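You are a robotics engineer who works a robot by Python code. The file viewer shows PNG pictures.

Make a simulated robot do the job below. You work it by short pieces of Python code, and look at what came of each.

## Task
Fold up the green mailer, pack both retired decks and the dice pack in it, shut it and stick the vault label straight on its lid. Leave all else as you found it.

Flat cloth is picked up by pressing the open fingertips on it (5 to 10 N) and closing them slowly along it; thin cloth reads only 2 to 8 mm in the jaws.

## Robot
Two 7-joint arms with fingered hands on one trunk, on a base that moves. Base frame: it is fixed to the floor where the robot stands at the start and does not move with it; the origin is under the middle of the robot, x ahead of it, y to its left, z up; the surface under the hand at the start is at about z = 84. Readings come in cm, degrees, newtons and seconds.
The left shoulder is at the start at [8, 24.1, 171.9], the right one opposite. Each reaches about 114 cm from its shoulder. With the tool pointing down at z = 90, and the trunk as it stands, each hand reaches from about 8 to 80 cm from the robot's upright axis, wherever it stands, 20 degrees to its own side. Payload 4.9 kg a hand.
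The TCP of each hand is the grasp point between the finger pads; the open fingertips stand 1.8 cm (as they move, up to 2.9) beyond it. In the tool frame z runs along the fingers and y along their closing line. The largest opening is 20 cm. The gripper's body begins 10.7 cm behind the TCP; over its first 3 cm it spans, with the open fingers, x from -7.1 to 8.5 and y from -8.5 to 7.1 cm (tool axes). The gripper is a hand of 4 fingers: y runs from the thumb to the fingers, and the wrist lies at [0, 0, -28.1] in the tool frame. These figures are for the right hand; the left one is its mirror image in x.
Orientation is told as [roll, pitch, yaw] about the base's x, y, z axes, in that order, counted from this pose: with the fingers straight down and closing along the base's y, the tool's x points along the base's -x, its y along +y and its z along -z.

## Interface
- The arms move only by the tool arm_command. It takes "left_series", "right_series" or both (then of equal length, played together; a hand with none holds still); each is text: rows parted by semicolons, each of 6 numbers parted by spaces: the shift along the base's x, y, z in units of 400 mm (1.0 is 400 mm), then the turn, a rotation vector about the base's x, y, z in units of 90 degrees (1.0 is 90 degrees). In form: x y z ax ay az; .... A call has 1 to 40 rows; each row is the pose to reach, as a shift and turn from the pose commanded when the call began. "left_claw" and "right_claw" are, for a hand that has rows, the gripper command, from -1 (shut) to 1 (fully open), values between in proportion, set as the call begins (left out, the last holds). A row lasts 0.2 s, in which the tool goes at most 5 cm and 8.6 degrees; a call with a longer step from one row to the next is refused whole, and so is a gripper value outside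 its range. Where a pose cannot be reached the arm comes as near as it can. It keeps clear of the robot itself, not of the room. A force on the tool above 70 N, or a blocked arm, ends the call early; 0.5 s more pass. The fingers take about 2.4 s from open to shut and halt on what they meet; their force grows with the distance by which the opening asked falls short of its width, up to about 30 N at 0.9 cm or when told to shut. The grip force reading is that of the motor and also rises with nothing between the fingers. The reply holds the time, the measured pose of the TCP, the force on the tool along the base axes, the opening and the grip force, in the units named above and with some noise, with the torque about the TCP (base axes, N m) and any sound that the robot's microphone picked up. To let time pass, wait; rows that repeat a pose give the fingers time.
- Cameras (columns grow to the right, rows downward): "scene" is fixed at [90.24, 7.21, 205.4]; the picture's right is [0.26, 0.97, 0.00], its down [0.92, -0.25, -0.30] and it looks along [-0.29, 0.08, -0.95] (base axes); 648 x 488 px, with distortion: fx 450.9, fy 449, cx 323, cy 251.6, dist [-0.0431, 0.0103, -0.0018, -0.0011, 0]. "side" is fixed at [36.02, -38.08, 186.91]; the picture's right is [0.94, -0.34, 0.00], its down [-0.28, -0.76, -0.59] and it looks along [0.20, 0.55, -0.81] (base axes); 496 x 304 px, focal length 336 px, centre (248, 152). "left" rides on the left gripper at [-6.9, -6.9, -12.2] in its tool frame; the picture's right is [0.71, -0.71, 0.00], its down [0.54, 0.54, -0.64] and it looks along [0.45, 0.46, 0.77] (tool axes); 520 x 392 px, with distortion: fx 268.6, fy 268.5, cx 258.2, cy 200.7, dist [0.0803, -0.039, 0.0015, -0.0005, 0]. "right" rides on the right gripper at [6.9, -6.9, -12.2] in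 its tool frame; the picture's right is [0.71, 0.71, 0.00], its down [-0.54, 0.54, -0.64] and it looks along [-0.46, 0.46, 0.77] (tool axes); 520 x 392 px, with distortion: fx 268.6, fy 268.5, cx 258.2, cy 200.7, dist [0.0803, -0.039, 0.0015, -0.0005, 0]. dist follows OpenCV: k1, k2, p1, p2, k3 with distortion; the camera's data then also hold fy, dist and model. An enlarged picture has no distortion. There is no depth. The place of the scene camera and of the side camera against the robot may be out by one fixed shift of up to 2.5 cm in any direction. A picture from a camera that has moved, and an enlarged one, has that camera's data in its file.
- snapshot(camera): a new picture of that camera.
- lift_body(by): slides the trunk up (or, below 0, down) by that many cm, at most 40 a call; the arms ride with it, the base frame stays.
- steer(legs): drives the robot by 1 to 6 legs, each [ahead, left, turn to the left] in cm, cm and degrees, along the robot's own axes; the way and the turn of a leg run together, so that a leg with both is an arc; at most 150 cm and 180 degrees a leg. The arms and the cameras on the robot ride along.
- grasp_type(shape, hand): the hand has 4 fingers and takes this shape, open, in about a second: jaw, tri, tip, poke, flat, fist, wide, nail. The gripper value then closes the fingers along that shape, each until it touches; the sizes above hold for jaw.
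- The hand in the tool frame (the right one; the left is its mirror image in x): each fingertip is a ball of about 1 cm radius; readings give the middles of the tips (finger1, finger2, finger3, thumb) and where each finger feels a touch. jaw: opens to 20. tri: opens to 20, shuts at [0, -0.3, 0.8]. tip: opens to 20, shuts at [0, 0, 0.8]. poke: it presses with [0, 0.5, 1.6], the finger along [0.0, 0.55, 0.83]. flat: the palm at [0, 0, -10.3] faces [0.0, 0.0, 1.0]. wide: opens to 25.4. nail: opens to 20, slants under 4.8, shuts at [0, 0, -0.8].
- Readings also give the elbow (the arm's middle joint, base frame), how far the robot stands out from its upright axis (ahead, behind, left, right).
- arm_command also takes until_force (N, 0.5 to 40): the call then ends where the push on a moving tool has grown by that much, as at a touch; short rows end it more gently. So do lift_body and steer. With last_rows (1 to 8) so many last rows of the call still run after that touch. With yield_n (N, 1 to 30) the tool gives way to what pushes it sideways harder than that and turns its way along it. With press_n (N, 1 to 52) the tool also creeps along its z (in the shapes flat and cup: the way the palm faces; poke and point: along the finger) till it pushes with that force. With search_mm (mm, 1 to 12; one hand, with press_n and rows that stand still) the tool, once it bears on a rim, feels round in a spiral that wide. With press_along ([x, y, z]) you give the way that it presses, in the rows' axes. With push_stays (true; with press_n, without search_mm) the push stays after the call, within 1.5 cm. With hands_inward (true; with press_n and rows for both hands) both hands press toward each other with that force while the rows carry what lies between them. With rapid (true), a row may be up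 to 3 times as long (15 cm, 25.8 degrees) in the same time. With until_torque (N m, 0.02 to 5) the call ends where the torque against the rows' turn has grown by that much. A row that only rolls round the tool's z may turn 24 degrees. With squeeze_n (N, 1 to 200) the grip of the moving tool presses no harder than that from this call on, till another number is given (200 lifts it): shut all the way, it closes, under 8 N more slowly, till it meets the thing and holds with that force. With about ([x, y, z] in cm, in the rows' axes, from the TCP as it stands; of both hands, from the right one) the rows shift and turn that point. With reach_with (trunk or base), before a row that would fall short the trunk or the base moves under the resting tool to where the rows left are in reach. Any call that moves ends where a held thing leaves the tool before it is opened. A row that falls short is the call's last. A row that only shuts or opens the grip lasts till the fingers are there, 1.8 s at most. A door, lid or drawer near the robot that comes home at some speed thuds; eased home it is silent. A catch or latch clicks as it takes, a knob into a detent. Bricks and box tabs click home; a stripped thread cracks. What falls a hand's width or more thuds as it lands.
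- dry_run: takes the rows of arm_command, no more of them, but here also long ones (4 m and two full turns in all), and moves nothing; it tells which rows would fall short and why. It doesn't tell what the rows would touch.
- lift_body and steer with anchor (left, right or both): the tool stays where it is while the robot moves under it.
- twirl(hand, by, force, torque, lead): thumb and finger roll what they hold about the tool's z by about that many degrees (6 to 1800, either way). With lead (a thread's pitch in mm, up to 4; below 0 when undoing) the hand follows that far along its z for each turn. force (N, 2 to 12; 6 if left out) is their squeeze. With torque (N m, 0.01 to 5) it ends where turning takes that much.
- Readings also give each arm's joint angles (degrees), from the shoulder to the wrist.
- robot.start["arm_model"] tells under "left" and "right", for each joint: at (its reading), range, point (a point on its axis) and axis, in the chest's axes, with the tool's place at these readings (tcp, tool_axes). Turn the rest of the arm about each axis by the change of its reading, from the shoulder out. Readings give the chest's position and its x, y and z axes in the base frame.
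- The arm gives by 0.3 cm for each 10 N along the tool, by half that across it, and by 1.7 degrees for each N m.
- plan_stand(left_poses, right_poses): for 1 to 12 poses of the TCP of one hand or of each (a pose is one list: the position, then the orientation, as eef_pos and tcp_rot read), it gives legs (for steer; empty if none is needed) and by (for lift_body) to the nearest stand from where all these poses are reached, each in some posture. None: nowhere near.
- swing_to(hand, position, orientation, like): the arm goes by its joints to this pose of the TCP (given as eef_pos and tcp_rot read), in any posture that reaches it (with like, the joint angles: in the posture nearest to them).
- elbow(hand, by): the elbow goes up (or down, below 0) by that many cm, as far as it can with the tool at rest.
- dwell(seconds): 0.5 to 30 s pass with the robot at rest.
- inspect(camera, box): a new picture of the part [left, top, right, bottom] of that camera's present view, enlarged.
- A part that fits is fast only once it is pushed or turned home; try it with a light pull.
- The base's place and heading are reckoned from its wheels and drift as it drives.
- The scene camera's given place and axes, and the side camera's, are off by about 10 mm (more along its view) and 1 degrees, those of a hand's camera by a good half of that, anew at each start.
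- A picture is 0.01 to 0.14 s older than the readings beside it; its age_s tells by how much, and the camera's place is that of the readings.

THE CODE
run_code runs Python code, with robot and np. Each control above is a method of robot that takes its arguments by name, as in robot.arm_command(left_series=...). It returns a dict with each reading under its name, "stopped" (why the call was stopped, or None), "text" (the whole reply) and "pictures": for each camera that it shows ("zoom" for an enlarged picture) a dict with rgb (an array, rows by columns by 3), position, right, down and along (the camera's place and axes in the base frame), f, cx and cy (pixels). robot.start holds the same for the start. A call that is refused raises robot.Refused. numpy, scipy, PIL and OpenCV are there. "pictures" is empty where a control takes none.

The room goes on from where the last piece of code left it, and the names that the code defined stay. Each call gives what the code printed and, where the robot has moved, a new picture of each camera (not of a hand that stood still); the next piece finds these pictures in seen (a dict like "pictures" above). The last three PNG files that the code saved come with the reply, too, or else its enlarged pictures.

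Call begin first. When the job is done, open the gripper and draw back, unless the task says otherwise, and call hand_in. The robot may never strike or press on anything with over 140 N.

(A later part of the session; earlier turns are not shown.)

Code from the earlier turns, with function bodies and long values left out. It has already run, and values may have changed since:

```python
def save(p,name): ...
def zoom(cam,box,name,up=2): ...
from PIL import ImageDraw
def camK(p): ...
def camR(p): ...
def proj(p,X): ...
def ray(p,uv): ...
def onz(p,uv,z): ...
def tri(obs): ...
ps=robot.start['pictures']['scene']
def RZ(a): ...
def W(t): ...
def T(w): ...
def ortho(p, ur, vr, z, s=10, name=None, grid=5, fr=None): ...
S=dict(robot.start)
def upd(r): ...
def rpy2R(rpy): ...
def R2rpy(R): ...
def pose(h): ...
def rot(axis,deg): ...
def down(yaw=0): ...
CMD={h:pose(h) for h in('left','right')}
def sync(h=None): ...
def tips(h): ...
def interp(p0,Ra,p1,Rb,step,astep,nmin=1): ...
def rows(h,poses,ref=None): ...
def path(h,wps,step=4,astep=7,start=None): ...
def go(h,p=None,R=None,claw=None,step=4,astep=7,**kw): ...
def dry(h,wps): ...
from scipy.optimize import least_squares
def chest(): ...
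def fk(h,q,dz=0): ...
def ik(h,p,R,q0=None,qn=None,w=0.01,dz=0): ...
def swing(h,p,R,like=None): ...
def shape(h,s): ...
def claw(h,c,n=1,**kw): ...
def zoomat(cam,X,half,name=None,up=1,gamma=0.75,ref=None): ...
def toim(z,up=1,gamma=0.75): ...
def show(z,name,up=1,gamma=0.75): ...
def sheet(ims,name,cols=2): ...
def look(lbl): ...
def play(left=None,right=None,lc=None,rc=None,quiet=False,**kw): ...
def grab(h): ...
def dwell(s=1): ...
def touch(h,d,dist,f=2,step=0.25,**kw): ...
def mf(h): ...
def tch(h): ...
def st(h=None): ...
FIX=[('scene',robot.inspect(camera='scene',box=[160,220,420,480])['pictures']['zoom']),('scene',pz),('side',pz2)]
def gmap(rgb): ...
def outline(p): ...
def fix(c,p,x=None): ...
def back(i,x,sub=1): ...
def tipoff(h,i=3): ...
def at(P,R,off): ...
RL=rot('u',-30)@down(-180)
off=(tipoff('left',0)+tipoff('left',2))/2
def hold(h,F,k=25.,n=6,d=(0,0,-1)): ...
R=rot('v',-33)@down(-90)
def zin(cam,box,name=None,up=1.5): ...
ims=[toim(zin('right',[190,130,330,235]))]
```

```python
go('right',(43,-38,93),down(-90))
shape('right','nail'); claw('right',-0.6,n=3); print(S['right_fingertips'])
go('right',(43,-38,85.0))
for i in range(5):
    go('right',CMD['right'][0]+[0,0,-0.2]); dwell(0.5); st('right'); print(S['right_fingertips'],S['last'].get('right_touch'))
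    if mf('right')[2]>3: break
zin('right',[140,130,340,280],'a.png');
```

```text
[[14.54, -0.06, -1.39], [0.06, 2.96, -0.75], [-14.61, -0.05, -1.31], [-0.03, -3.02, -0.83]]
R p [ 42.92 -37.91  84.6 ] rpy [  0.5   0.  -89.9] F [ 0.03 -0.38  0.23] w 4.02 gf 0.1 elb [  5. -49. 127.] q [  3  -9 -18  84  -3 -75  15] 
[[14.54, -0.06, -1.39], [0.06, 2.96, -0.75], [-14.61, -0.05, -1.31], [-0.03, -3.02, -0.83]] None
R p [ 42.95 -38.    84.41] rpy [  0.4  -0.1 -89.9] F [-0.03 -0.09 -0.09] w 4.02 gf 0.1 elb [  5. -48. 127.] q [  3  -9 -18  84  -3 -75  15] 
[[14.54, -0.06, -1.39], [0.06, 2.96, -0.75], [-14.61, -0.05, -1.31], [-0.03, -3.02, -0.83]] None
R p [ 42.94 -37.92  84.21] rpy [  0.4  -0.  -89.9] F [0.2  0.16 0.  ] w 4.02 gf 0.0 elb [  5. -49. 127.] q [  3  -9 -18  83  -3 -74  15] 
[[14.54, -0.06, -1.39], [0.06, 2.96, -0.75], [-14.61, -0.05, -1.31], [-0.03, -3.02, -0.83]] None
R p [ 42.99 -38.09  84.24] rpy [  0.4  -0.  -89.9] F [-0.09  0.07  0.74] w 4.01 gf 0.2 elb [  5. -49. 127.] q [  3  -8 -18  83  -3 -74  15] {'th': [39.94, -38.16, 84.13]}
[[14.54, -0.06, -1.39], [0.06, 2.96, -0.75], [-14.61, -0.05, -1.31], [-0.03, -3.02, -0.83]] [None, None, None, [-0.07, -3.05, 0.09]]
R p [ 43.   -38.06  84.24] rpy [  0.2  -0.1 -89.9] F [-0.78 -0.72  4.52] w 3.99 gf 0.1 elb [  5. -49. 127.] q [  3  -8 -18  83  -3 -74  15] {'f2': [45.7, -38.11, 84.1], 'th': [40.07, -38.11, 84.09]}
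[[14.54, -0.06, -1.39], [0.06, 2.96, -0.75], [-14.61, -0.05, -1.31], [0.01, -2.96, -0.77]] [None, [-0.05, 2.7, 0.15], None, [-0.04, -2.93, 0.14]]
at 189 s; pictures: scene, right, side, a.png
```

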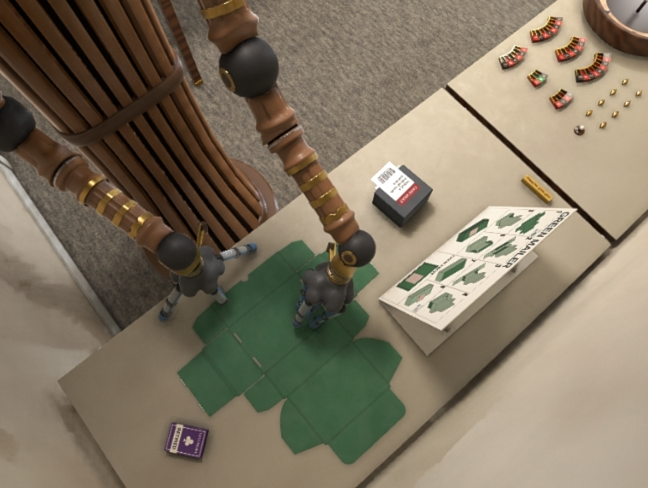

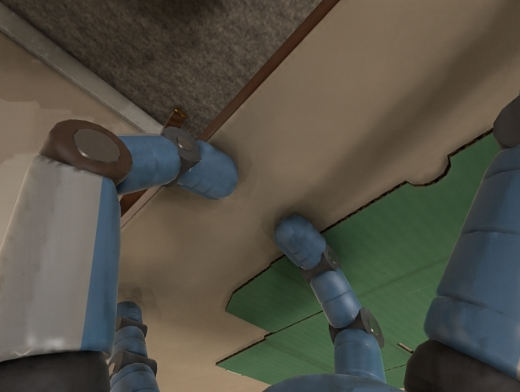

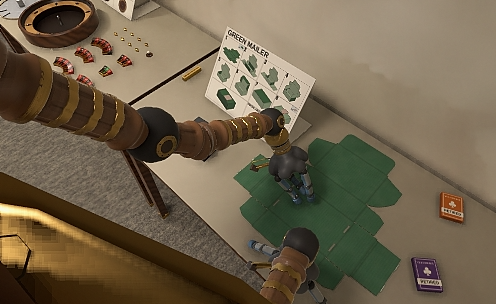

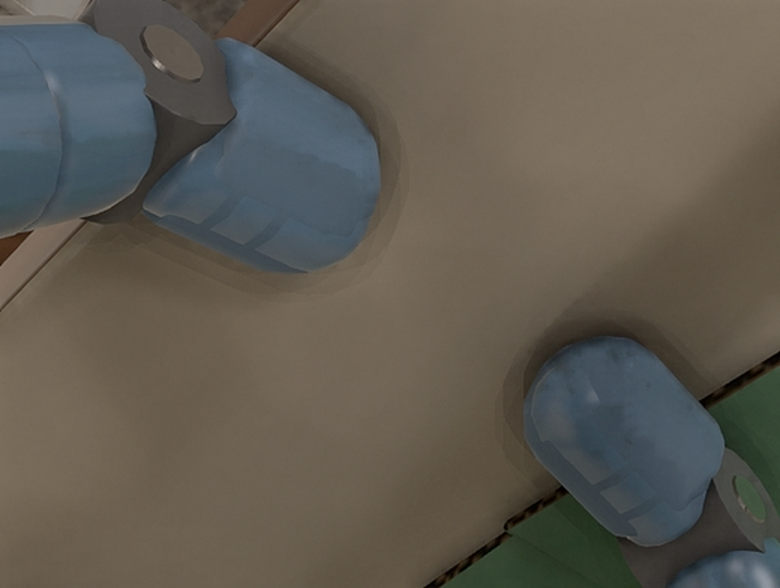

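```python
R=rot('v',-3)@down(-90)
go('right',CMD['right'][0]+[0,0,1.5])
o=tipoff('right')
go('right',*at((45.8,-37,86.3),R,o)); go('right',*at((45.8,-37,85.1),R,o))
print(hold('right',3,k=20)); st('right'); print(tips('right')[3])
ims=[]
for i in range(6):
    go('right',CMD['right'][0]+[0.35,0,0],step=0.18); dwell(0.5); st('right'); print(tips('right')[3])
    if i>=2: ims.append(toim(zin('right',[150,130,290,235])))
    if abs(mf('right')[0])>7: break
sheet(ims,'a.png')
```

```text
2.85
R p [ 48.96 -36.96  84.27] rpy [  3.2   0.  -89.9] F [-0.08  0.16  2.85] w 4.04 gf 0.0 elb [ 10. -49. 127.] q [  2  -2 -19  77  -2 -72  18] {'f2': [51.22, -36.84, 84.24], 'th': [45.97, -36.97, 84.01]}
[ 46.11 -36.97  84.9 ]
R p [ 49.14 -36.9   84.35] rpy [  3.2   0.  -89.9] F [-1.23 -0.1   4.76] w 3.97 gf 0.0 elb [ 10. -48. 127.] q [  2  -2 -19  77  -2 -72  18] {'f2': [51.42, -36.88, 84.37], 'th': [46.23, -36.92, 84.12]}
[ 46.05 -36.98  84.96]
R p [ 49.47 -36.92  84.43] rpy [  3.1  -0.1 -89.9] F [-2.61 -0.26  6.61] w 3.96 gf 0.0 elb [ 11. -49. 127.] q [  2  -1 -19  76  -2 -72  18] {'f2': [51.93, -36.77, 84.35], 'th': [46.49, -36.95, 84.07]}
[ 46.46 -36.94  85.01]
R p [ 49.75 -36.86  84.31] rpy [  3.1   0.  -90. ] F [-2.34  0.26  5.79] w 4.02 gf 0.1 elb [ 11. -48. 127.] q [  2  -1 -19  76  -1 -72  18] {'f2': [52.07, -36.89, 84.37], 'th': [46.74, -36.91, 83.96]}
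[ 46.74 -36.86  84.97]
R p [ 50.31 -36.95  84.37] rpy [  3.1   0.  -90. ] F [-2.68 -0.4   7.94] w 3.9 gf 0.0 elb [ 11. -48. 127.] q [  2  -1 -19  76  -1 -72  18] {'f2': [52.52, -36.89, 84.36], 'th': [47.35, -36.94, 83.95]}
[ 47.3  -36.95  85.03]
R p [ 50.55 -36.95  84.52] rpy [  3.2   0.  -89.8] F [-3.46 -0.64  7.07] w 4.08 gf 0.1 elb [ 12. -49. 127.] q [  2   0 -19  75  -1 -72  18] {'f2': [53.05, -37.04, 84.48], 'th': [47.79, -36.79, 84.32]}
[ 47.43 -36.89  85.14]
R p [ 50.9  -36.9   84.32] rpy [  3.3   0.  -89.9] F [-2.51 -0.06  6.84] w 4.01 gf 0.1 elb [ 12. -48. 127.] q [  2   0 -19  75  -1 -72  18] {'f2': [53.32, -36.78, 84.17], 'th': [48.37, -36.7, 84.05]}
[ 47.77 -36.83  84.93]
at 201 s; pictures: scene, right, side, a.png
```

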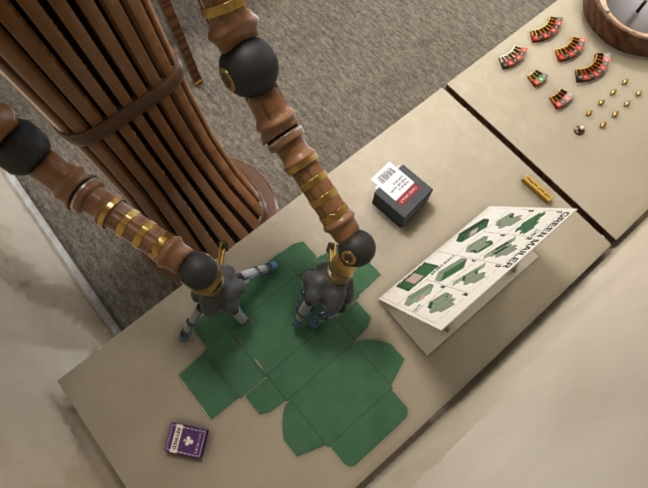

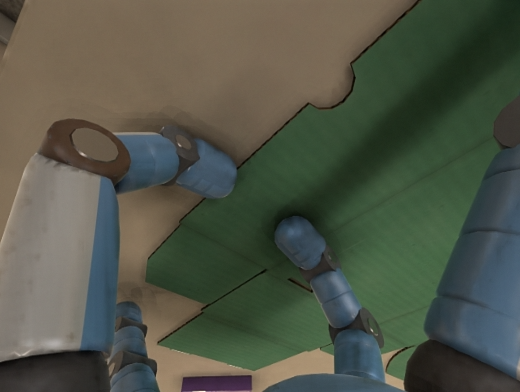

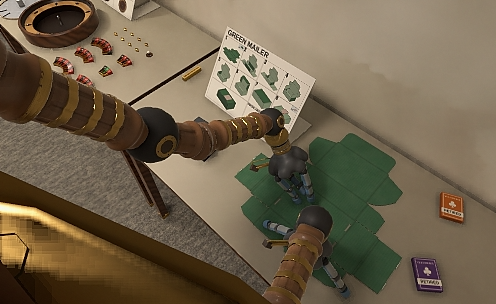

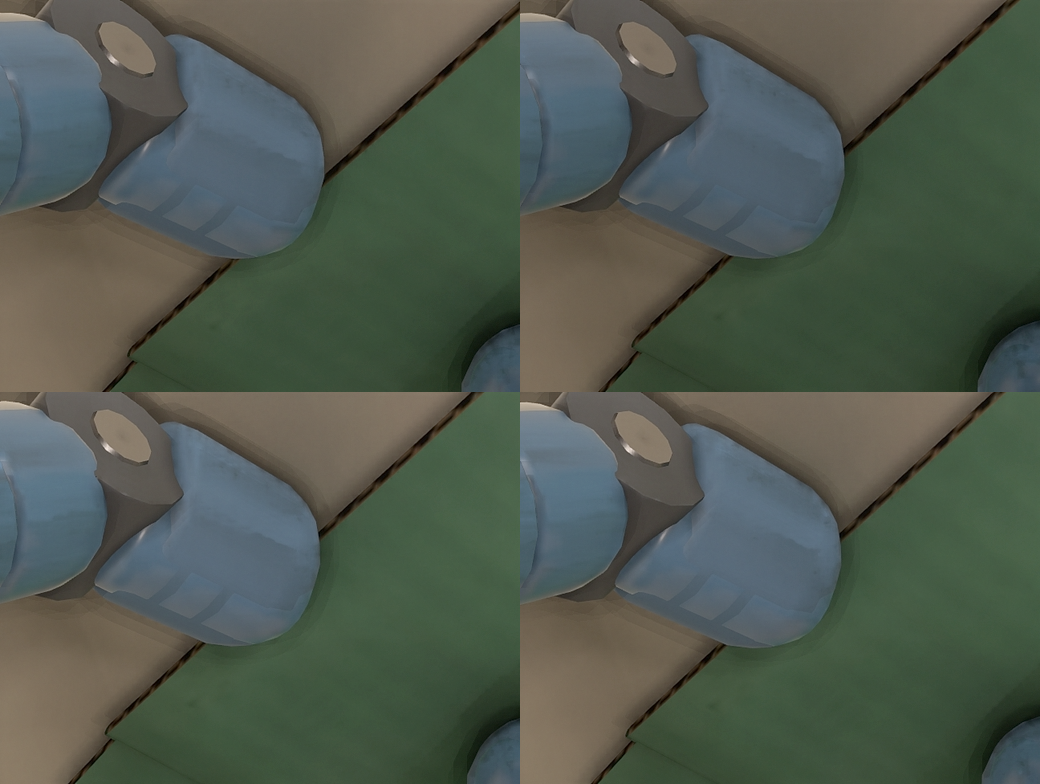

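```python
dwell(0.6); st()
ims=[]
for i in range(4):
    go('right',CMD['right'][0]+[0.05,0,0.25],step=0.13); dwell(0.5); st('right'); print(tips('right')[3])
    ims.append(toim(zin('right',[150,130,290,235])))
sheet(ims,'a.png'); st('left')
```

```text
L p [ 66.89 -22.54  86.87] rpy [  30.9    1.  -179.6] F [-0.32 -0.21  0.08] w 0.0 gf 0.0 elb [ 31.  -6. 134.] q [ -14   27   17   36   26  -64 -104] 
R p [ 50.9  -36.9   84.32] rpy [  3.3   0.  -89.9] F [-2.53 -0.13  7.17] w 3.99 gf 0.1 elb [ 12. -48. 127.] q [  2   0 -19  75  -1 -72  18] {'f2': [53.26, -36.85, 84.22], 'th': [48.3, -36.61, 84.08]}
R p [ 50.92 -36.92  84.37] rpy [  3.2   0.  -89.9] F [ 0.25 -0.02 -0.23] w 3.92 gf 0.0 elb [ 12. -48. 127.] q [  2   0 -19  75  -1 -72  18] 
[ 47.99 -36.88  85.02]
R p [ 51.14 -37.03  84.61] rpy [  3.2   0.  -89.9] F [0.16 0.27 0.09] w 3.92 gf 0.1 elb [ 12. -48. 127.] q [  2   0 -19  75  -1 -72  18] 
[ 48.21 -37.    85.26]
R p [ 51.18 -37.05  84.91] rpy [  3.2   0.  -89.9] F [-0.15  0.15  0.05] w 3.92 gf 0.0 elb [ 12. -48. 127.] q [  2   0 -19  76  -1 -72  18] 
[ 48.25 -37.01  85.56]
R p [ 51.14 -37.16  85.12] rpy [  3.2   0.  -89.9] F [-0.08  0.11 -0.06] w 3.92 gf 0.0 elb [ 12. -49. 127.] q [  2   0 -19  76  -1 -73  17] 
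[ 48.2  -37.13  85.77]
L p [ 66.92 -22.54  86.85] rpy [  30.9    1.  -179.6] F [0.35 0.37 0.4 ] w 0.0 gf 0.0 elb [ 31.  -6. 134.] q [ -14   27   17   36   26  -64 -104]
at 207 s; pictures: scene, right, side, a.png
```

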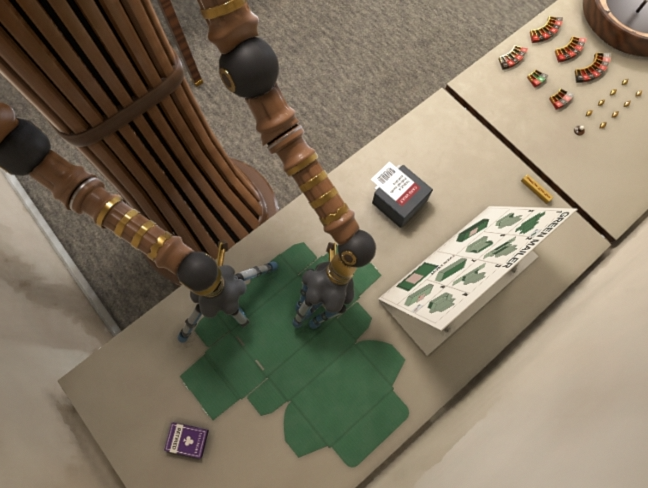

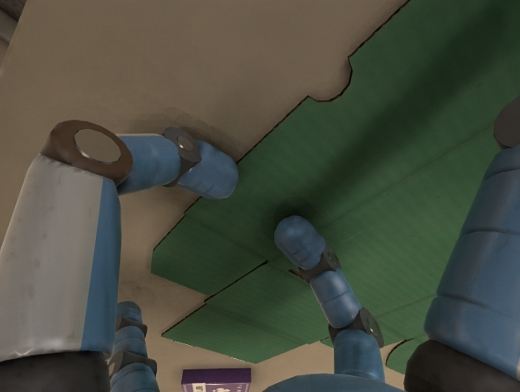

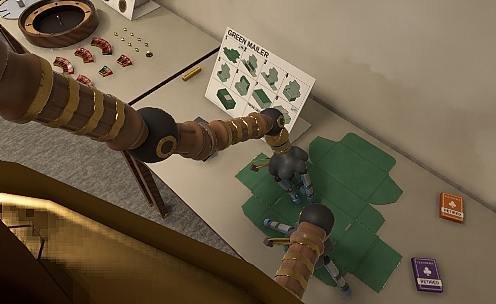

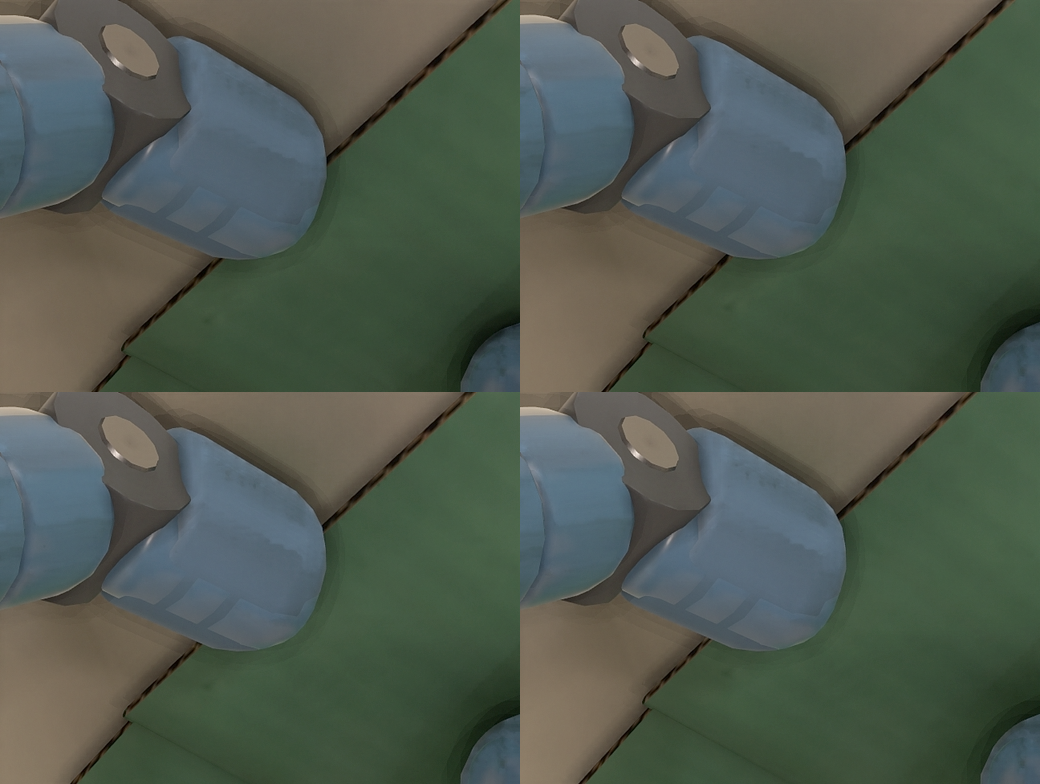

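```python
go('right',(44,-40,93),down(-90)); shape('right','poke')
res=[]
for tilt in(-10,0,10,20,27,34,41):
    R=rot('v',-tilt)@down(-90)
    go('right',*at((43.5,-40,88),R,tipoff('right')))
    go('right',*at((43.5,-40,85.6),R,tipoff('right')))
    play(right=[CMD['right']]*6,press_n=2,press_along=[0,0,-1],quiet=True); sync('right')
    A=[];C=[]
    for k in range(4):
        dwell(0.5); A.append(tips('right')[3]); t=tch('right')
        if t and 'th' in t: C.append(t['th'])
    A=np.mean(A,0); C=np.mean(C,0) if C else A*np.nan
    print(tilt,'tip',A,'contact',C,'rel',C-A,'F',mf('right'),tipoff('right'))
    go('right',CMD['right'][0]+[0,0,2.5])
```

```text
-10 tip [ 43.58 -40.04  85.23] contact [nan nan nan] rel [nan nan nan] F [ 0.   -0.13 -0.17] [0.07 0.03 0.87]
0 tip [ 43.51 -39.95  85.08] contact [nan nan nan] rel [nan nan nan] F [-0.03 -0.19  0.11] [0.07 0.03 0.87]
10 tip [ 43.44 -39.84  85.16] contact [nan nan nan] rel [nan nan nan] F [-0.24 -0.24  0.14] [0.07 0.03 0.87]
20 tip [ 43.49 -40.28  85.11] contact [nan nan nan] rel [nan nan nan] F [ 0.03  0.04 -0.07] [0.07 0.03 0.87]
27 tip [ 43.44 -39.97  85.19] contact [nan nan nan] rel [nan nan nan] F [ 0.31  0.04 -0.08] [0.07 0.03 0.87]
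34 tip [ 43.74 -39.95  85.3 ] contact [nan nan nan] rel [nan nan nan] F [0.15 0.2  0.2 ] [0.07 0.03 0.87]
41 tip [ 43.33 -40.    85.3 ] contact [nan nan nan] rel [nan nan nan] F [-0.07  0.09  0.24] [0.07 0.03 0.87]
at 250 s; pictures: scene, right, side
```

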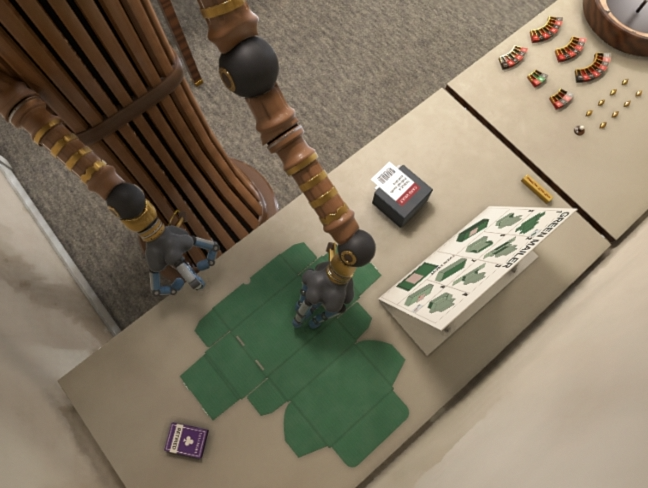

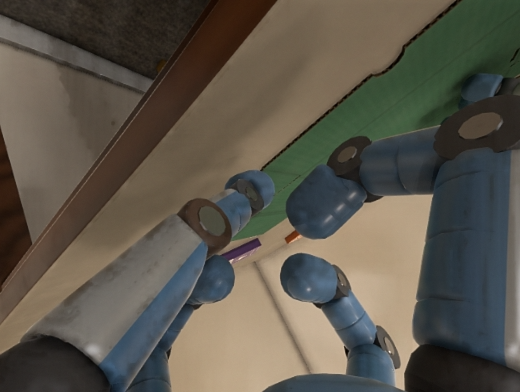

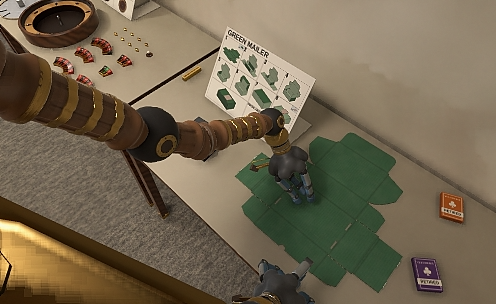

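```python
for tilt in(-10,0,10,20,27,34,41):
    R=rot('v',-tilt)@down(-90)
    go('right',*at((43.5,-40,88),R,tipoff('right')))
    go('right',*at((43.5,-40,85.5),R,tipoff('right')))
    r=play(right=[CMD['right']]*8,press_n=3,press_along=[0,0,-1],push_stays=True,quiet=(tilt!=-10))
    A=[];C=[]
    for k in range(4):
        dwell(0.5); A.append(tips('right')[3]); t=tch('right')
        if t and 'th' in t: C.append(t['th'])
    sync('right')
    A=np.mean(A,0); C=np.mean(C,0) if C else A*np.nan
    print(tilt,'tip',A,'contact',C,'rel',C-A,'F',mf('right'),tipoff('right'))
    go('right',CMD['right'][0]+[0,0,2.5])
print(S['last']['text'])
```

```text
-10 tip [ 43.54 -40.15  85.17] contact [ 43.27 -40.45  84.  ] rel [-0.27 -0.29 -1.17] F [-0.76  0.13  2.12] [-0.03 -0.14  0.7 ]
0 tip [ 43.75 -39.89  85.21] contact [ 43.62 -39.92  84.08] rel [-0.12 -0.03 -1.13] F [0.66 0.25 3.26] [0.02 0.07 0.77]
10 tip [ 43.48 -39.74  85.17] contact [ 43.59 -39.75  84.01] rel [ 0.11 -0.01 -1.16] F [ 0.53 -0.21  2.84] [-0.04 -0.03  0.67]
20 tip [ 43.49 -39.75  85.08] contact [ 43.77 -39.75  83.96] rel [ 0.28  0.   -1.12] F [1.6  0.09 3.16] [-0.05  0.05  0.62]
27 tip [ 43.6  -40.11  85.04] contact [ 44.03 -40.08  83.95] rel [ 0.43  0.03 -1.09] F [-0.06 -0.1   2.95] [-0.02  0.02  0.69]
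34 tip [ 43.5  -40.07  85.05] contact [ 44.08 -39.93  84.03] rel [ 0.57  0.13 -1.01] F [ 1.02 -0.03  5.21] [-0.06  0.03  0.78]
41 tip [ 43.67 -40.03  84.99] contact [ 43.72 -40.04  83.98] rel [ 0.05 -0.01 -1.01] F [ 0.66 -0.04  3.77] [-0.02  0.16  0.7 ]
t: 293.8
left_eef_pos: [70.05, 7.75, 86.89]
left_tcp_rot: [30.9, 1.0, -154.6]
left_ft_force: [0.0, 1.0, -0.1]
left_torque: [-0.01, 0.0, -0.01]
left_gripper_width: 0.0
left_finger_force: 0.0
left_shape: flat
left_fingertips: [[-2.47, 0.55, 1.67], [0.09, 3.57, 1.98], [2.49, 0.42, 1.78], [0.0, 2.61, -1.0]]
left_joint angles: [-13.4, 27.3, 17.1, 35.5, 25.9, -63.9, -103.6]
left_elbow: [31.29, 7.64, 133.96]
right_eef_pos: [55.89, -18.13, 87.78]
right_tcp_rot: [40.5, 0.2, -65.0]
right_ft_force: [-0.1, -1.1, 0.3]
right_torque: [0.02, 0.01, -0.01]
right_gripper_width: 0.02
right_finger_force: 0.1
right_shape: poke
right_fingertips: [[3.41, 0.06, -3.85], [0.0, 3.44, -3.74], [-3.49, 0.05, -3.91], [0.01, -0.21, 0.94]]
right_joint angles: [4.9, -28.9, -14.2, 92.0, -24.2, -24.7, 23.4]
right_elbow: [10.69, -47.22, 130.65]
right joints allow a turn about the tool's z of: [0.0, -270.0]
trunk travel left (down, up): [-73.8, 10.2]
robot x, y, heading: [10.55, -23.43, 25.1]
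stands out: [73.9, 30.0, 33.5, 32.6]
chest position: [11.1, -23.25, 171.97]
chest axes: [[0.9076, 0.4199, -0.0021], [-0.4199, 0.9076, 0.0002], [0.002, 0.0008, 1.0]]
at 294 s; pictures: scene, right, side
```

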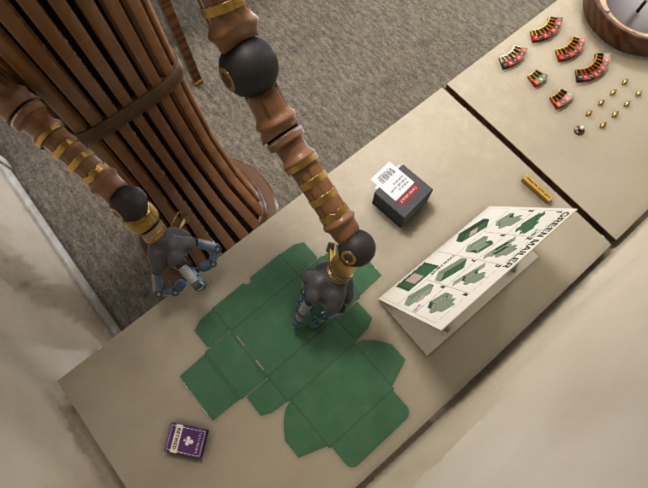

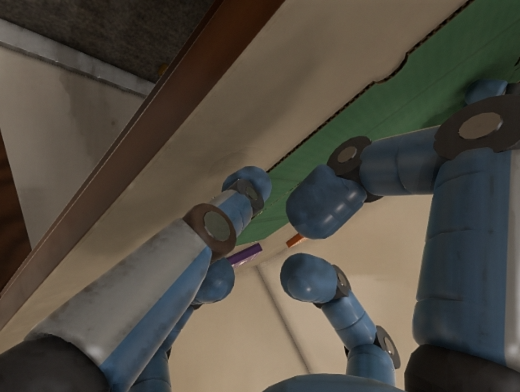

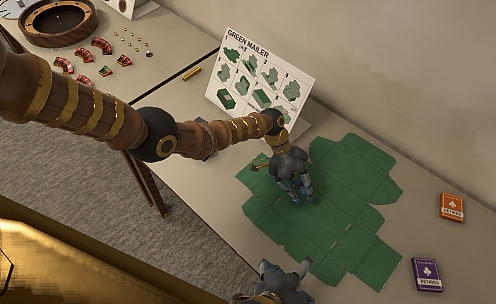

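```python
BX=dict(u=63.1,v=-30.0,th=0.,FW=0.,BW=0.,lid=0.,tuck=0.,eFL=0.,eFR=0.,eBL=0.,eBR=0.,dL=0.,dR=0.,oL=0.,oR=0.,sL=0.,sR=0.,iL=0.,iR=0.)
A2,B2=7.52,11.6
def Hm(R=np.eye(3),t=(0,0,0)):
    M=np.eye(4);M[:3,:3]=R;M[:3,3]=t;return M
def child(M,org,dirv,ang):
    # child frame: x out from the hinge, z = inner face normal
    d=np.array(list(dirv)+[0.]); R=np.c_[d,np.cross([0,0,1],d),[0,0,1]]
    return M@Hm(R@rot('v',-ang),list(org)+[0])
def frames(b=None):
    b=b or BX; F={}
    F['base']=M=Hm(rot('z',b['th']),(b['u'],b['v'],84.13))
    F['FW']=child(M,(-A2,0),(-1,0),b['FW']); F['BW']=child(M,(A2,0),(1,0),b['BW'])
    F['eFL']=child(F['FW'],(0,-11.4),(0,-1),b['eFL']); F['eFR']=child(F['FW'],(0,11.4),(0,1),b['eFR'])
    F['eBL']=child(F['BW'],(0,11.4),(0,1),b['eBL']); F['eBR']=child(F['BW'],(0,-11.4),(0,-1),b['eBR'])
    F['lid']=child(F['BW'],(8.05,0),(1,0),b['lid']); F['tuck']=child(F['lid'],(14.75,0),(1,0),b['tuck'])
    F['dL']=child(F['lid'],(0,10.55),(0,1),b['dL']); F['dR']=child(F['lid'],(0,-10.55),(0,-1),b['dR'])
    for k,s in(('L',1),('R',-1)):
        F['o'+k]=child(M,(0,s*B2),(0,s),b['o'+k]); F['s'+k]=child(F['o'+k],(8.2,0),(1,0),b['s'+k]); F['i'+k]=child(F['s'+k],(0.6,0),(1,0),b['i'+k])
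    return F
def rect(L,w0,w1=None): w1=w1 or w0; return [(0,-w0),(L,-w1),(L,w1),(0,w0)]
ear=[(0,.35),(6.5,.35),(7.05,.7),(7.05,6.3),(4.6,7.5),(0,7.85)]
dust=[(0,.2),(2.2,.9),(3.7,2.0),(5.5,4),(7.15,6.4),(7.15,11.6),(0,14.1)]
def sg(P,s): return [(x,s*y) for x,y in P]
POLY={'base':[(-A2,-B2),(A2,-B2),(A2,B2),(-A2,B2)],'FW':[(0,-11.4),(8,-11.4),(8,-1.1),(7.2,-.7),(6.95,0),(7.2,.7),(8,1.1),(8,11.4),(0,11.4)],'BW':rect(8.05,11.4),'lid':rect(14.75,10.6),
 'tuck':[(0,-10.05),(5.5,-10.05),(6.9,-9.5),(7.5,-8.1),(7.5,8.1),(6.9,9.5),(5.5,10.05),(0,10.05)],
 'eFL':sg(ear,1),'eFR':sg(ear,-1),'eBL':sg(ear,-1),'eBR':sg(ear,1),'dL':sg(dust,-1),'dR':sg(dust,1)}
for k in 'LR': POLY['o'+k]=rect(8.2,7.7); POLY['s'+k]=rect(.6,7.3); POLY['i'+k]=rect(7.8,7.3,7.0)
def pp(F,k,P):
    P=np.atleast_2d(np.asarray(P,float)); 
    if P.shape[1]==2: P=np.c_[P,np.zeros(len(P))]
    X=P@F[k][:3,:3].T+F[k][:3,3]; return X
def polys(b=None):
    F=frames(b); return {k:pp(F,k,P) for k,P in POLY.items()}
def overlay(z,b=None,up=1.5,col=(255,255,0,150)):
    im=toim(z,up); d=ImageDraw.Draw(im,'RGBA')
    for k,X in polys(b).items():
        X=np.concatenate([np.linspace(X[i],X[(i+1)%len(X)],6) for i in range(len(X))])
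        uv=(proj(z,W(X))+.5)*up-.5
        for a,c in zip(uv[:-1],uv[1:]):
            if np.isfinite(a).all() and np.isfinite(c).all() and np.abs(a-c).max()<2000: d.line([tuple(a),tuple(c)],fill=col)
    return im
def masks(z):
    g,a=gmap(z['rgb']); R_,G_,B_=a[...,0],a[...,1],a[...,2]
    green=(g>0.1)&(B_<G_*0.95)
    table=(R_>G_*1.04)&(R_<G_*1.32)&(G_>B_*1.08)&(G_<B_*1.45)&(R_>55)
    return green,table
from scipy.ndimage import map_coordinates as mc
def contour_pts(z):
    try: return outline(z)
    except Exception: return np.zeros((0,2))
def segs(b,z):
    A=[];B=[]
    for k,X in polys(b).items():
        uv=proj(z,W(X)); A.append(uv);B.append(np.roll(uv,-1,0))
    return np.concatenate(A),np.concatenate(B)
def dseg(P,A,B):
    d=B-A; t=np.clip(((P[:,None]-A)*d).sum(-1)/((d*d).sum(-1)+1e-9),0,1)
    return np.nanmin(np.linalg.norm(P[:,None]-A-t[...,None]*d,axis=-1),axis=1)
def fitbox(zs,keys,b=None,verbose=True):
    b=dict(b or BX); Ps=[contour_pts(z)[::3] for z in zs]
    sc=[np.linalg.norm(T(z['position'])-[b['u'],b['v'],88])/z['f'] for z in zs]
    x0=np.array([b[k] for k in keys]); xs=np.array([1 if k in('u','v') else 5. for k in keys])
    def f(x):
        bb=dict(b); bb.update(zip(keys,x))
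        return np.concatenate([dseg(P,*segs(bb,z))*s for P,z,s in zip(Ps,zs,sc)]+[(x-x0)/xs*0.02])
    x=x0
    for fs in(1.0,0.3,0.1): x=least_squares(f,x,loss='cauchy',f_scale=fs,x_scale=xs,diff_step=None).x
    b.update({k:round(float(v),2) for k,v in zip(keys,x)}); e=f(x)
    if verbose: print('fit',{k:b[k] for k in keys},'med',np.median(np.abs(e)).round(2),'inl',(np.abs(e)<.25).mean().round(2))
    return b
PS=fix('scene',robot.start['pictures']['scene']); PD=fix('side',robot.start['pictures']['side'])
def views(half=30,c=None):
    c=c if c is not None else (BX['u']+6,BX['v'],88)
    return [fix('scene',zoomat('scene',c,half,ref=PS)),fix('side',zoomat('side',c,half*0.8,ref=PD))]
def showbox(zs,name='a.png',b=None,both=True):
    ims=[overlay(z,b,648/z['rgb'].shape[1]) for z in zs]
    if both: ims=[toim(z,648/z['rgb'].shape[1]) for z in zs]+ims
    sheet(ims,name,len(zs))
print(fitbox([fix(c,p) for c,p in FIX],['u','v','th']))
zs=views(36); BX=fitbox(zs,['u','v','th']); showbox(zs)
```

```text
fit {'u': 63.13, 'v': -30.04, 'th': -0.15} med 0.08 inl 0.97
{'u': 63.13, 'v': -30.04, 'th': -0.15, 'FW': 0.0, 'BW': 0.0, 'lid': 0.0, 'tuck': 0.0, 'eFL': 0.0, 'eFR': 0.0, 'eBL': 0.0, 'eBR': 0.0, 'dL': 0.0, 'dR': 0.0, 'oL': 0.0, 'oR': 0.0, 'sL': 0.0, 'sR': 0.0, 'iL': 0.0, 'iR': 0.0}
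fit {'u': 64.52, 'v': -29.98, 'th': 0.61} med 0.09 inl 0.93
at 294 s; pictures: a.png
```

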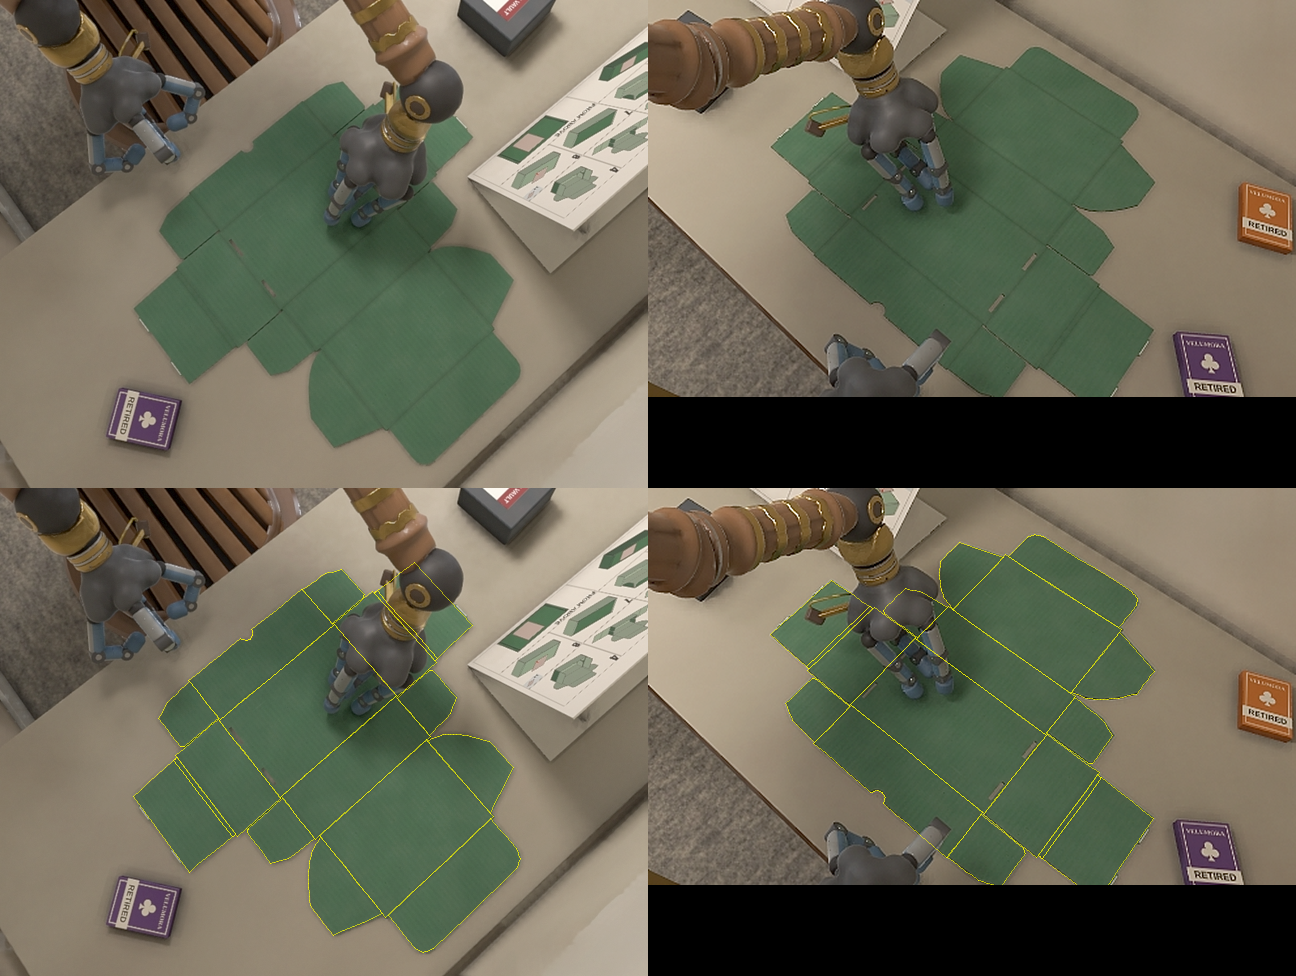

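```python
def press(h,F,n=8,d=(0,0,-1),stay=True):
    r=play(**{h:[CMD[h]]*n},press_n=F,press_along=list(map(float,W(d))),push_stays=stay); sync(h); return r
sync('left'); go('left',CMD['left'][0]+[0,0,2]); shape('left','flat')
off=(tipoff('left',0)+tipoff('left',2))/2
go('left',*at((65.5,-26,87),RL,off)); go('left',*at((65.5,-26,85.7),RL,off))
press('left',20); dwell(0.6); st('left')
R=rot('v',-39)@down(-90)
ue=BX['u']-A2-8.0
go('right',*at((ue-1.8,-33.5,87),R,tipoff('right'))); go('right',*at((ue-1.8,-33.5,85.2),R,tipoff('right')))
for i in range(8):
    dwell(0.5); 
    if mf('right')[2]>0.6: break
    go('right',CMD['right'][0]+[0,0,-0.08])
st(); print(tips('right')[3])
for i in range(10):
    go('right',CMD['right'][0]+[0.3,0,0],step=0.15); dwell(0.5); st('right'); print(tips('right')[3],mf('left'))
    if abs(mf('right')[0])>6: break
```

```text
L p [ 66.12 -24.88  86.84] rpy [ 30.7   0.7 179.9] F [-0.4   1.44 22.29] w 19.55 gf 0.1 elb [ 31.  -7. 134.] q [ -15   27   16   36   26  -63 -102] {'f1': [62.81, -26.35, 84.28], 'f3': [69.58, -26.28, 84.35]}
L p [ 65.82 -24.92  86.95] rpy [ 30.7   0.5 179.9] F [-2.85 -0.22 19.01] w 19.57 gf 0.0 elb [ 31.  -7. 134.] q [ -15   27   16   36   26  -64 -102] {'f1': [62.29, -26.34, 84.3], 'f3': [69.57, -26.23, 84.31]}
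R p [ 46.68 -33.41  85.54] rpy [ 39.1   0.  -90. ] F [-0.14 -0.32  1.55] w 0.02 gf 0.0 elb [ -4. -46. 129.] q [  9 -21 -26  83 -36 -29  39] {'th': [47.51, -33.45, 84.02]}
[ 47.27 -33.49  84.99]
R p [ 46.88 -33.39  85.63] rpy [ 39.1   0.  -90. ] F [-1.26  0.73  3.69] w 0.02 gf 0.0 elb [ -4. -46. 129.] q [  9 -21 -26  83 -36 -30  39] {'th': [47.88, -33.41, 84.05]}
[ 47.4  -33.45  84.99] [-1.21  0.06 18.98]
R p [ 47.15 -33.4   85.53] rpy [ 39.2   0.  -90.1] F [-0.78  0.39  3.69] w 0.02 gf 0.0 elb [ -3. -46. 129.] q [  9 -20 -26  82 -36 -30  39] {'th': [47.71, -33.45, 84.0]}
[ 47.67 -33.46  84.89] [-1.82  1.28 21.74]
R p [ 47.58 -33.33  85.62] rpy [ 39.1   0.  -90. ] F [-1.09 -0.22  3.66] w 0.02 gf 0.0 elb [ -4. -46. 129.] q [  9 -20 -26  82 -35 -30  39] {'th': [48.6, -33.34, 84.09]}
[ 48.1  -33.39  84.98] [-2.12  1.18 20.92]
R p [ 47.77 -33.47  85.59] rpy [ 39.2   0.1 -90.1] F [-3.62 -0.33  4.62] w 0.02 gf 0.0 elb [ -3. -46. 129.] q [  9 -20 -26  82 -35 -30  38] {'th': [48.97, -33.49, 84.18]}
[ 48.29 -33.52  84.95] [ 0.89  2.13 20.44]
R p [ 47.82 -33.46  85.61] rpy [ 38.9  -0.1 -90. ] F [-8.08 -1.62  6.62] w 0.02 gf 0.1 elb [ -3. -46. 129.] q [  8 -19 -26  82 -35 -30  38] {'th': [48.94, -33.4, 84.23]}
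[ 48.33 -33.53  84.97] [ 0.01  2.27 20.58]
at 314 s; pictures: scene, right, left, side
```

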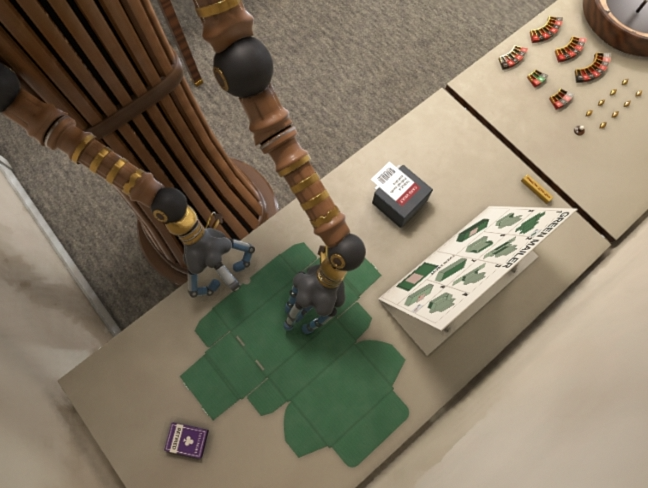

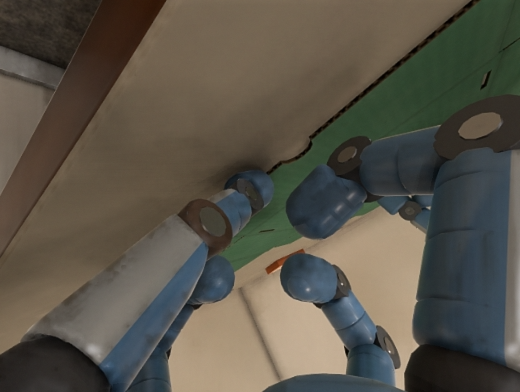

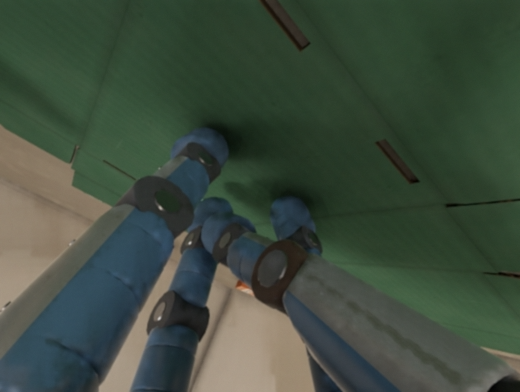

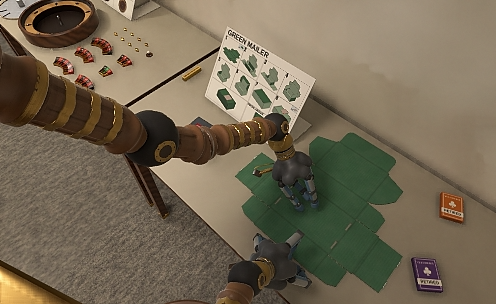

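```python
ims=[]
for i in range(6):
    go('right',CMD['right'][0]+[0.03,0,0.16],step=0.1); dwell(0.5); st('right'); print(tips('right')[3])
    if i>=2: ims.append(toim(zin('right',[190,130,330,235])))
sheet(ims,'a.png')
```

```text
R p [ 47.87 -33.33  85.72] rpy [ 38.8  -0.2 -90.1] F [-7.75 -1.42  4.21] w 0.02 gf 0.0 elb [ -3. -46. 128.] q [  8 -19 -26  82 -35 -30  38] {'th': [48.89, -33.15, 84.29]}
[ 48.24 -33.3   84.95]
R p [ 47.88 -33.34  85.79] rpy [ 38.8  -0.2 -90.1] F [-7.37 -1.36  2.35] w 0.02 gf 0.1 elb [ -3. -46. 128.] q [  8 -19 -26  82 -34 -31  38] {'th': [48.95, -33.28, 84.29]}
[ 48.31 -33.35  85.  ]
R p [ 47.88 -33.35  85.77] rpy [ 38.5  -0.1 -89.9] F [-6.9  -0.72 -0.25] w 0.02 gf 0.0 elb [ -3. -46. 128.] q [  8 -19 -26  83 -34 -31  38] {'th': [48.97, -33.04, 84.23]}
[ 48.36 -33.38  85.  ]
R p [ 47.91 -33.46  85.91] rpy [ 38.8  -0.2 -90. ] F [-5.95 -2.4  -0.76] w 0.02 gf 0.1 elb [ -3. -47. 129.] q [  8 -20 -26  83 -34 -31  38] {'th': [49.04, -32.83, 84.36]}
[ 48.33 -33.47  85.37]
R p [ 47.9  -33.37  86.21] rpy [ 38.8  -0.1 -90. ] F [-4.75  0.14 -1.08] w 0.02 gf 0.0 elb [ -3. -46. 129.] q [  8 -20 -26  83 -34 -31  37] {'th': [49.06, -33.08, 84.66]}
[ 48.42 -33.33  85.57]
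R p [ 47.96 -33.4   86.33] rpy [ 38.8  -0.1 -90. ] F [-5.63 -1.87 -0.87] w 0.02 gf 0.2 elb [ -3. -46. 129.] q [  8 -20 -26  84 -34 -32  37] {'th': [49.09, -33.11, 84.78]}
[ 48.45 -33.37  85.71]
at 323 s; pictures: scene, right, side, a.png
```

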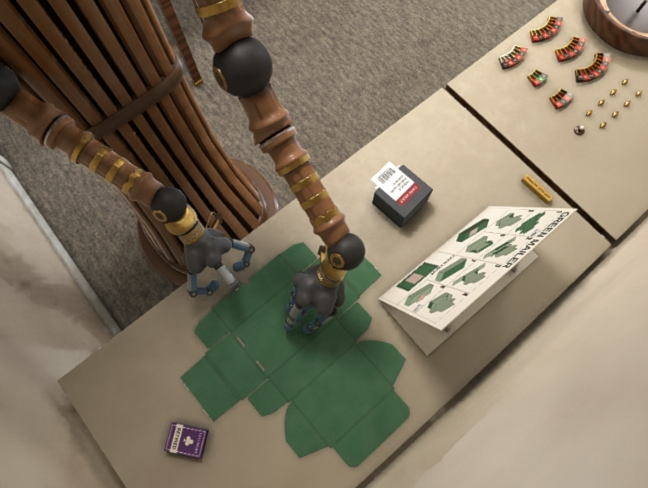

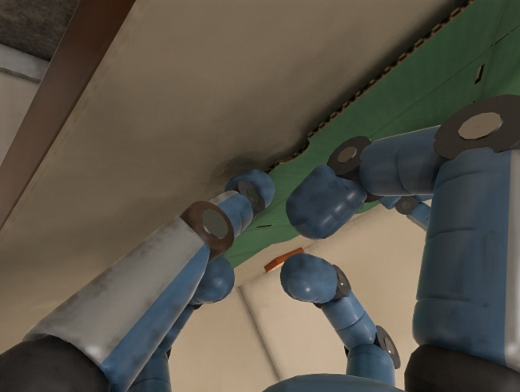

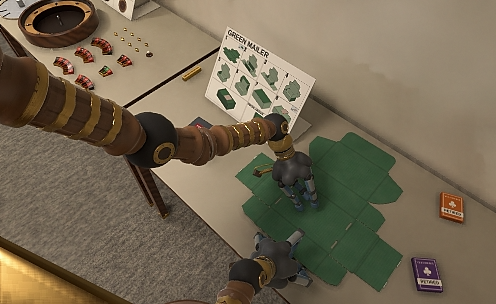

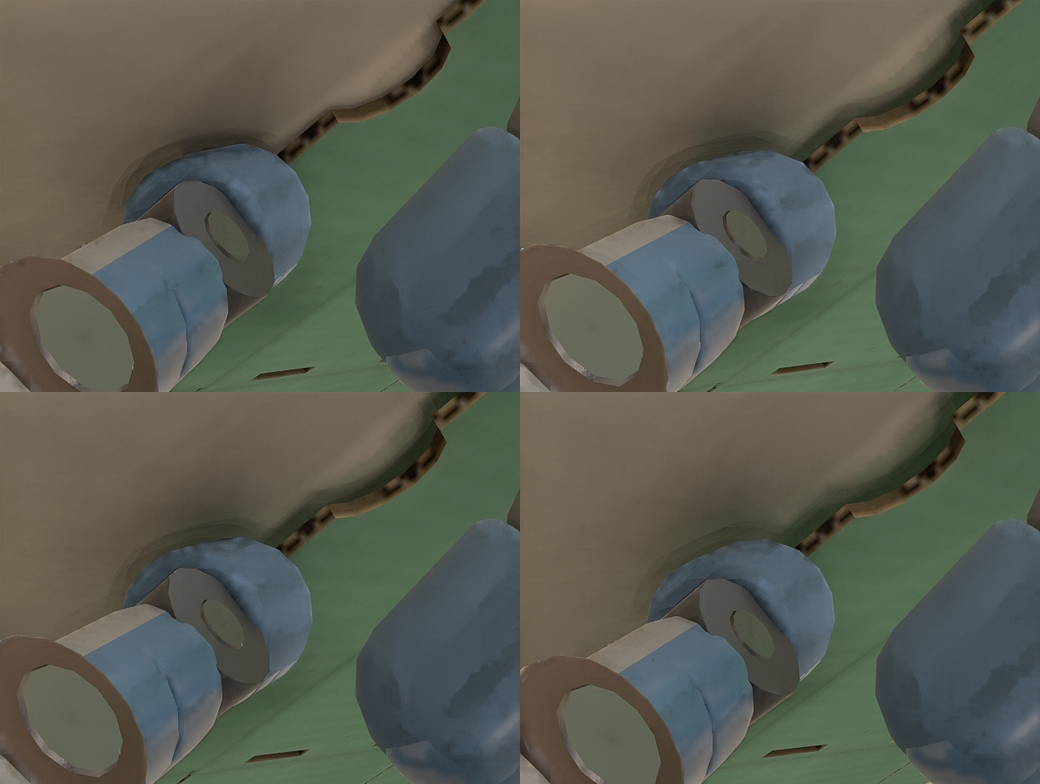

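```python
hinge=np.array([BX['u']-A2,-33.4,84.13])
R=CMD['right'][1]
c_off=R.T@(np.array([49.07,-33.4,84.75])-pose('right')[0])     # contact point in the tool frame
c0=CMD['right'][0]+R@c_off; r0=np.linalg.norm((c0-hinge)[[0,2]]); ph0=np.degrees(np.arctan2(c0[2]-hinge[2],hinge[0]-c0[0])); print(r0,ph0,c_off)
def arcFW(r,ph,v): return np.array([hinge[0]-r*np.cos(np.radians(ph)),v,hinge[2]+r*np.sin(np.radians(ph))])
prev=ph0
for ph in(12,20,30,42,55):
    play(right=[at(arcFW(r0,a,c0[1]),R,c_off) for a in np.linspace(prev,ph,6)[1:]]); prev=ph
    dwell(0.6); st('right'); F=mf('right'); a=np.radians(ph)
    print(ph,'radial',round(-F[0]*np.cos(a)+F[2]*np.sin(a),2),'tang',round(F[0]*np.sin(a)+F[2]*np.cos(a),2),mf('left'))
zs=views(30); BX['FW']=55; BX=fitbox(zs,['u','v','th','FW']); showbox(zs)
```

```text
7.500409594385732 6.0903595728817 [-0.   -0.13  1.93]
R p [ 48.44 -33.46  87.21] rpy [ 39.1  -0.1 -90.1] F [ 0.11 -0.19 -0.24] w 0.02 gf 0.1 elb [ -4. -47. 129.] q [  8 -20 -26  85 -33 -32  36] 
12 radial -0.16 tang -0.21 [ 0.26  2.61 19.78]
R p [ 48.72 -33.39  88.23] rpy [ 39.1  -0.1 -90.1] F [-0.03  0.22  0.32] w 0.02 gf 0.1 elb [ -4. -46. 129.] q [  7 -20 -25  87 -32 -34  35] 
20 radial 0.14 tang 0.29 [ 2.13  2.34 18.75]
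R p [ 49.26 -33.43  89.41] rpy [ 39.1  -0.1 -90.1] F [-0.05  0.03  0.4 ] w 0.02 gf 0.1 elb [ -4. -47. 129.] q [  7 -20 -25  89 -30 -35  33] 
30 radial 0.25 tang 0.32 [ 2.36  3.2  21.24]
R p [ 50.09 -33.4   90.66] rpy [ 39.1  -0.1 -90.1] F [-0.17  0.09 -0.05] w 0.02 gf 0.1 elb [ -4. -47. 129.] q [  6 -20 -25  91 -29 -37  32] 
42 radial 0.09 tang -0.15 [ 1.04  2.48 19.47]
R p [ 51.47 -33.38  91.72] rpy [ 39.1   0.  -90.1] F [0.18 0.06 0.14] w 0.02 gf 0.0 elb [ -3. -47. 129.] q [  6 -19 -25  92 -28 -39  31] 
55 radial 0.01 tang 0.23 [ 0.41  2.25 21.15]
fit {'u': 64.8, 'v': -30.04, 'th': 1.1, 'FW': 5.53} med 0.07 inl 0.91
at 335 s; pictures: scene, right, left, side, a.png
```

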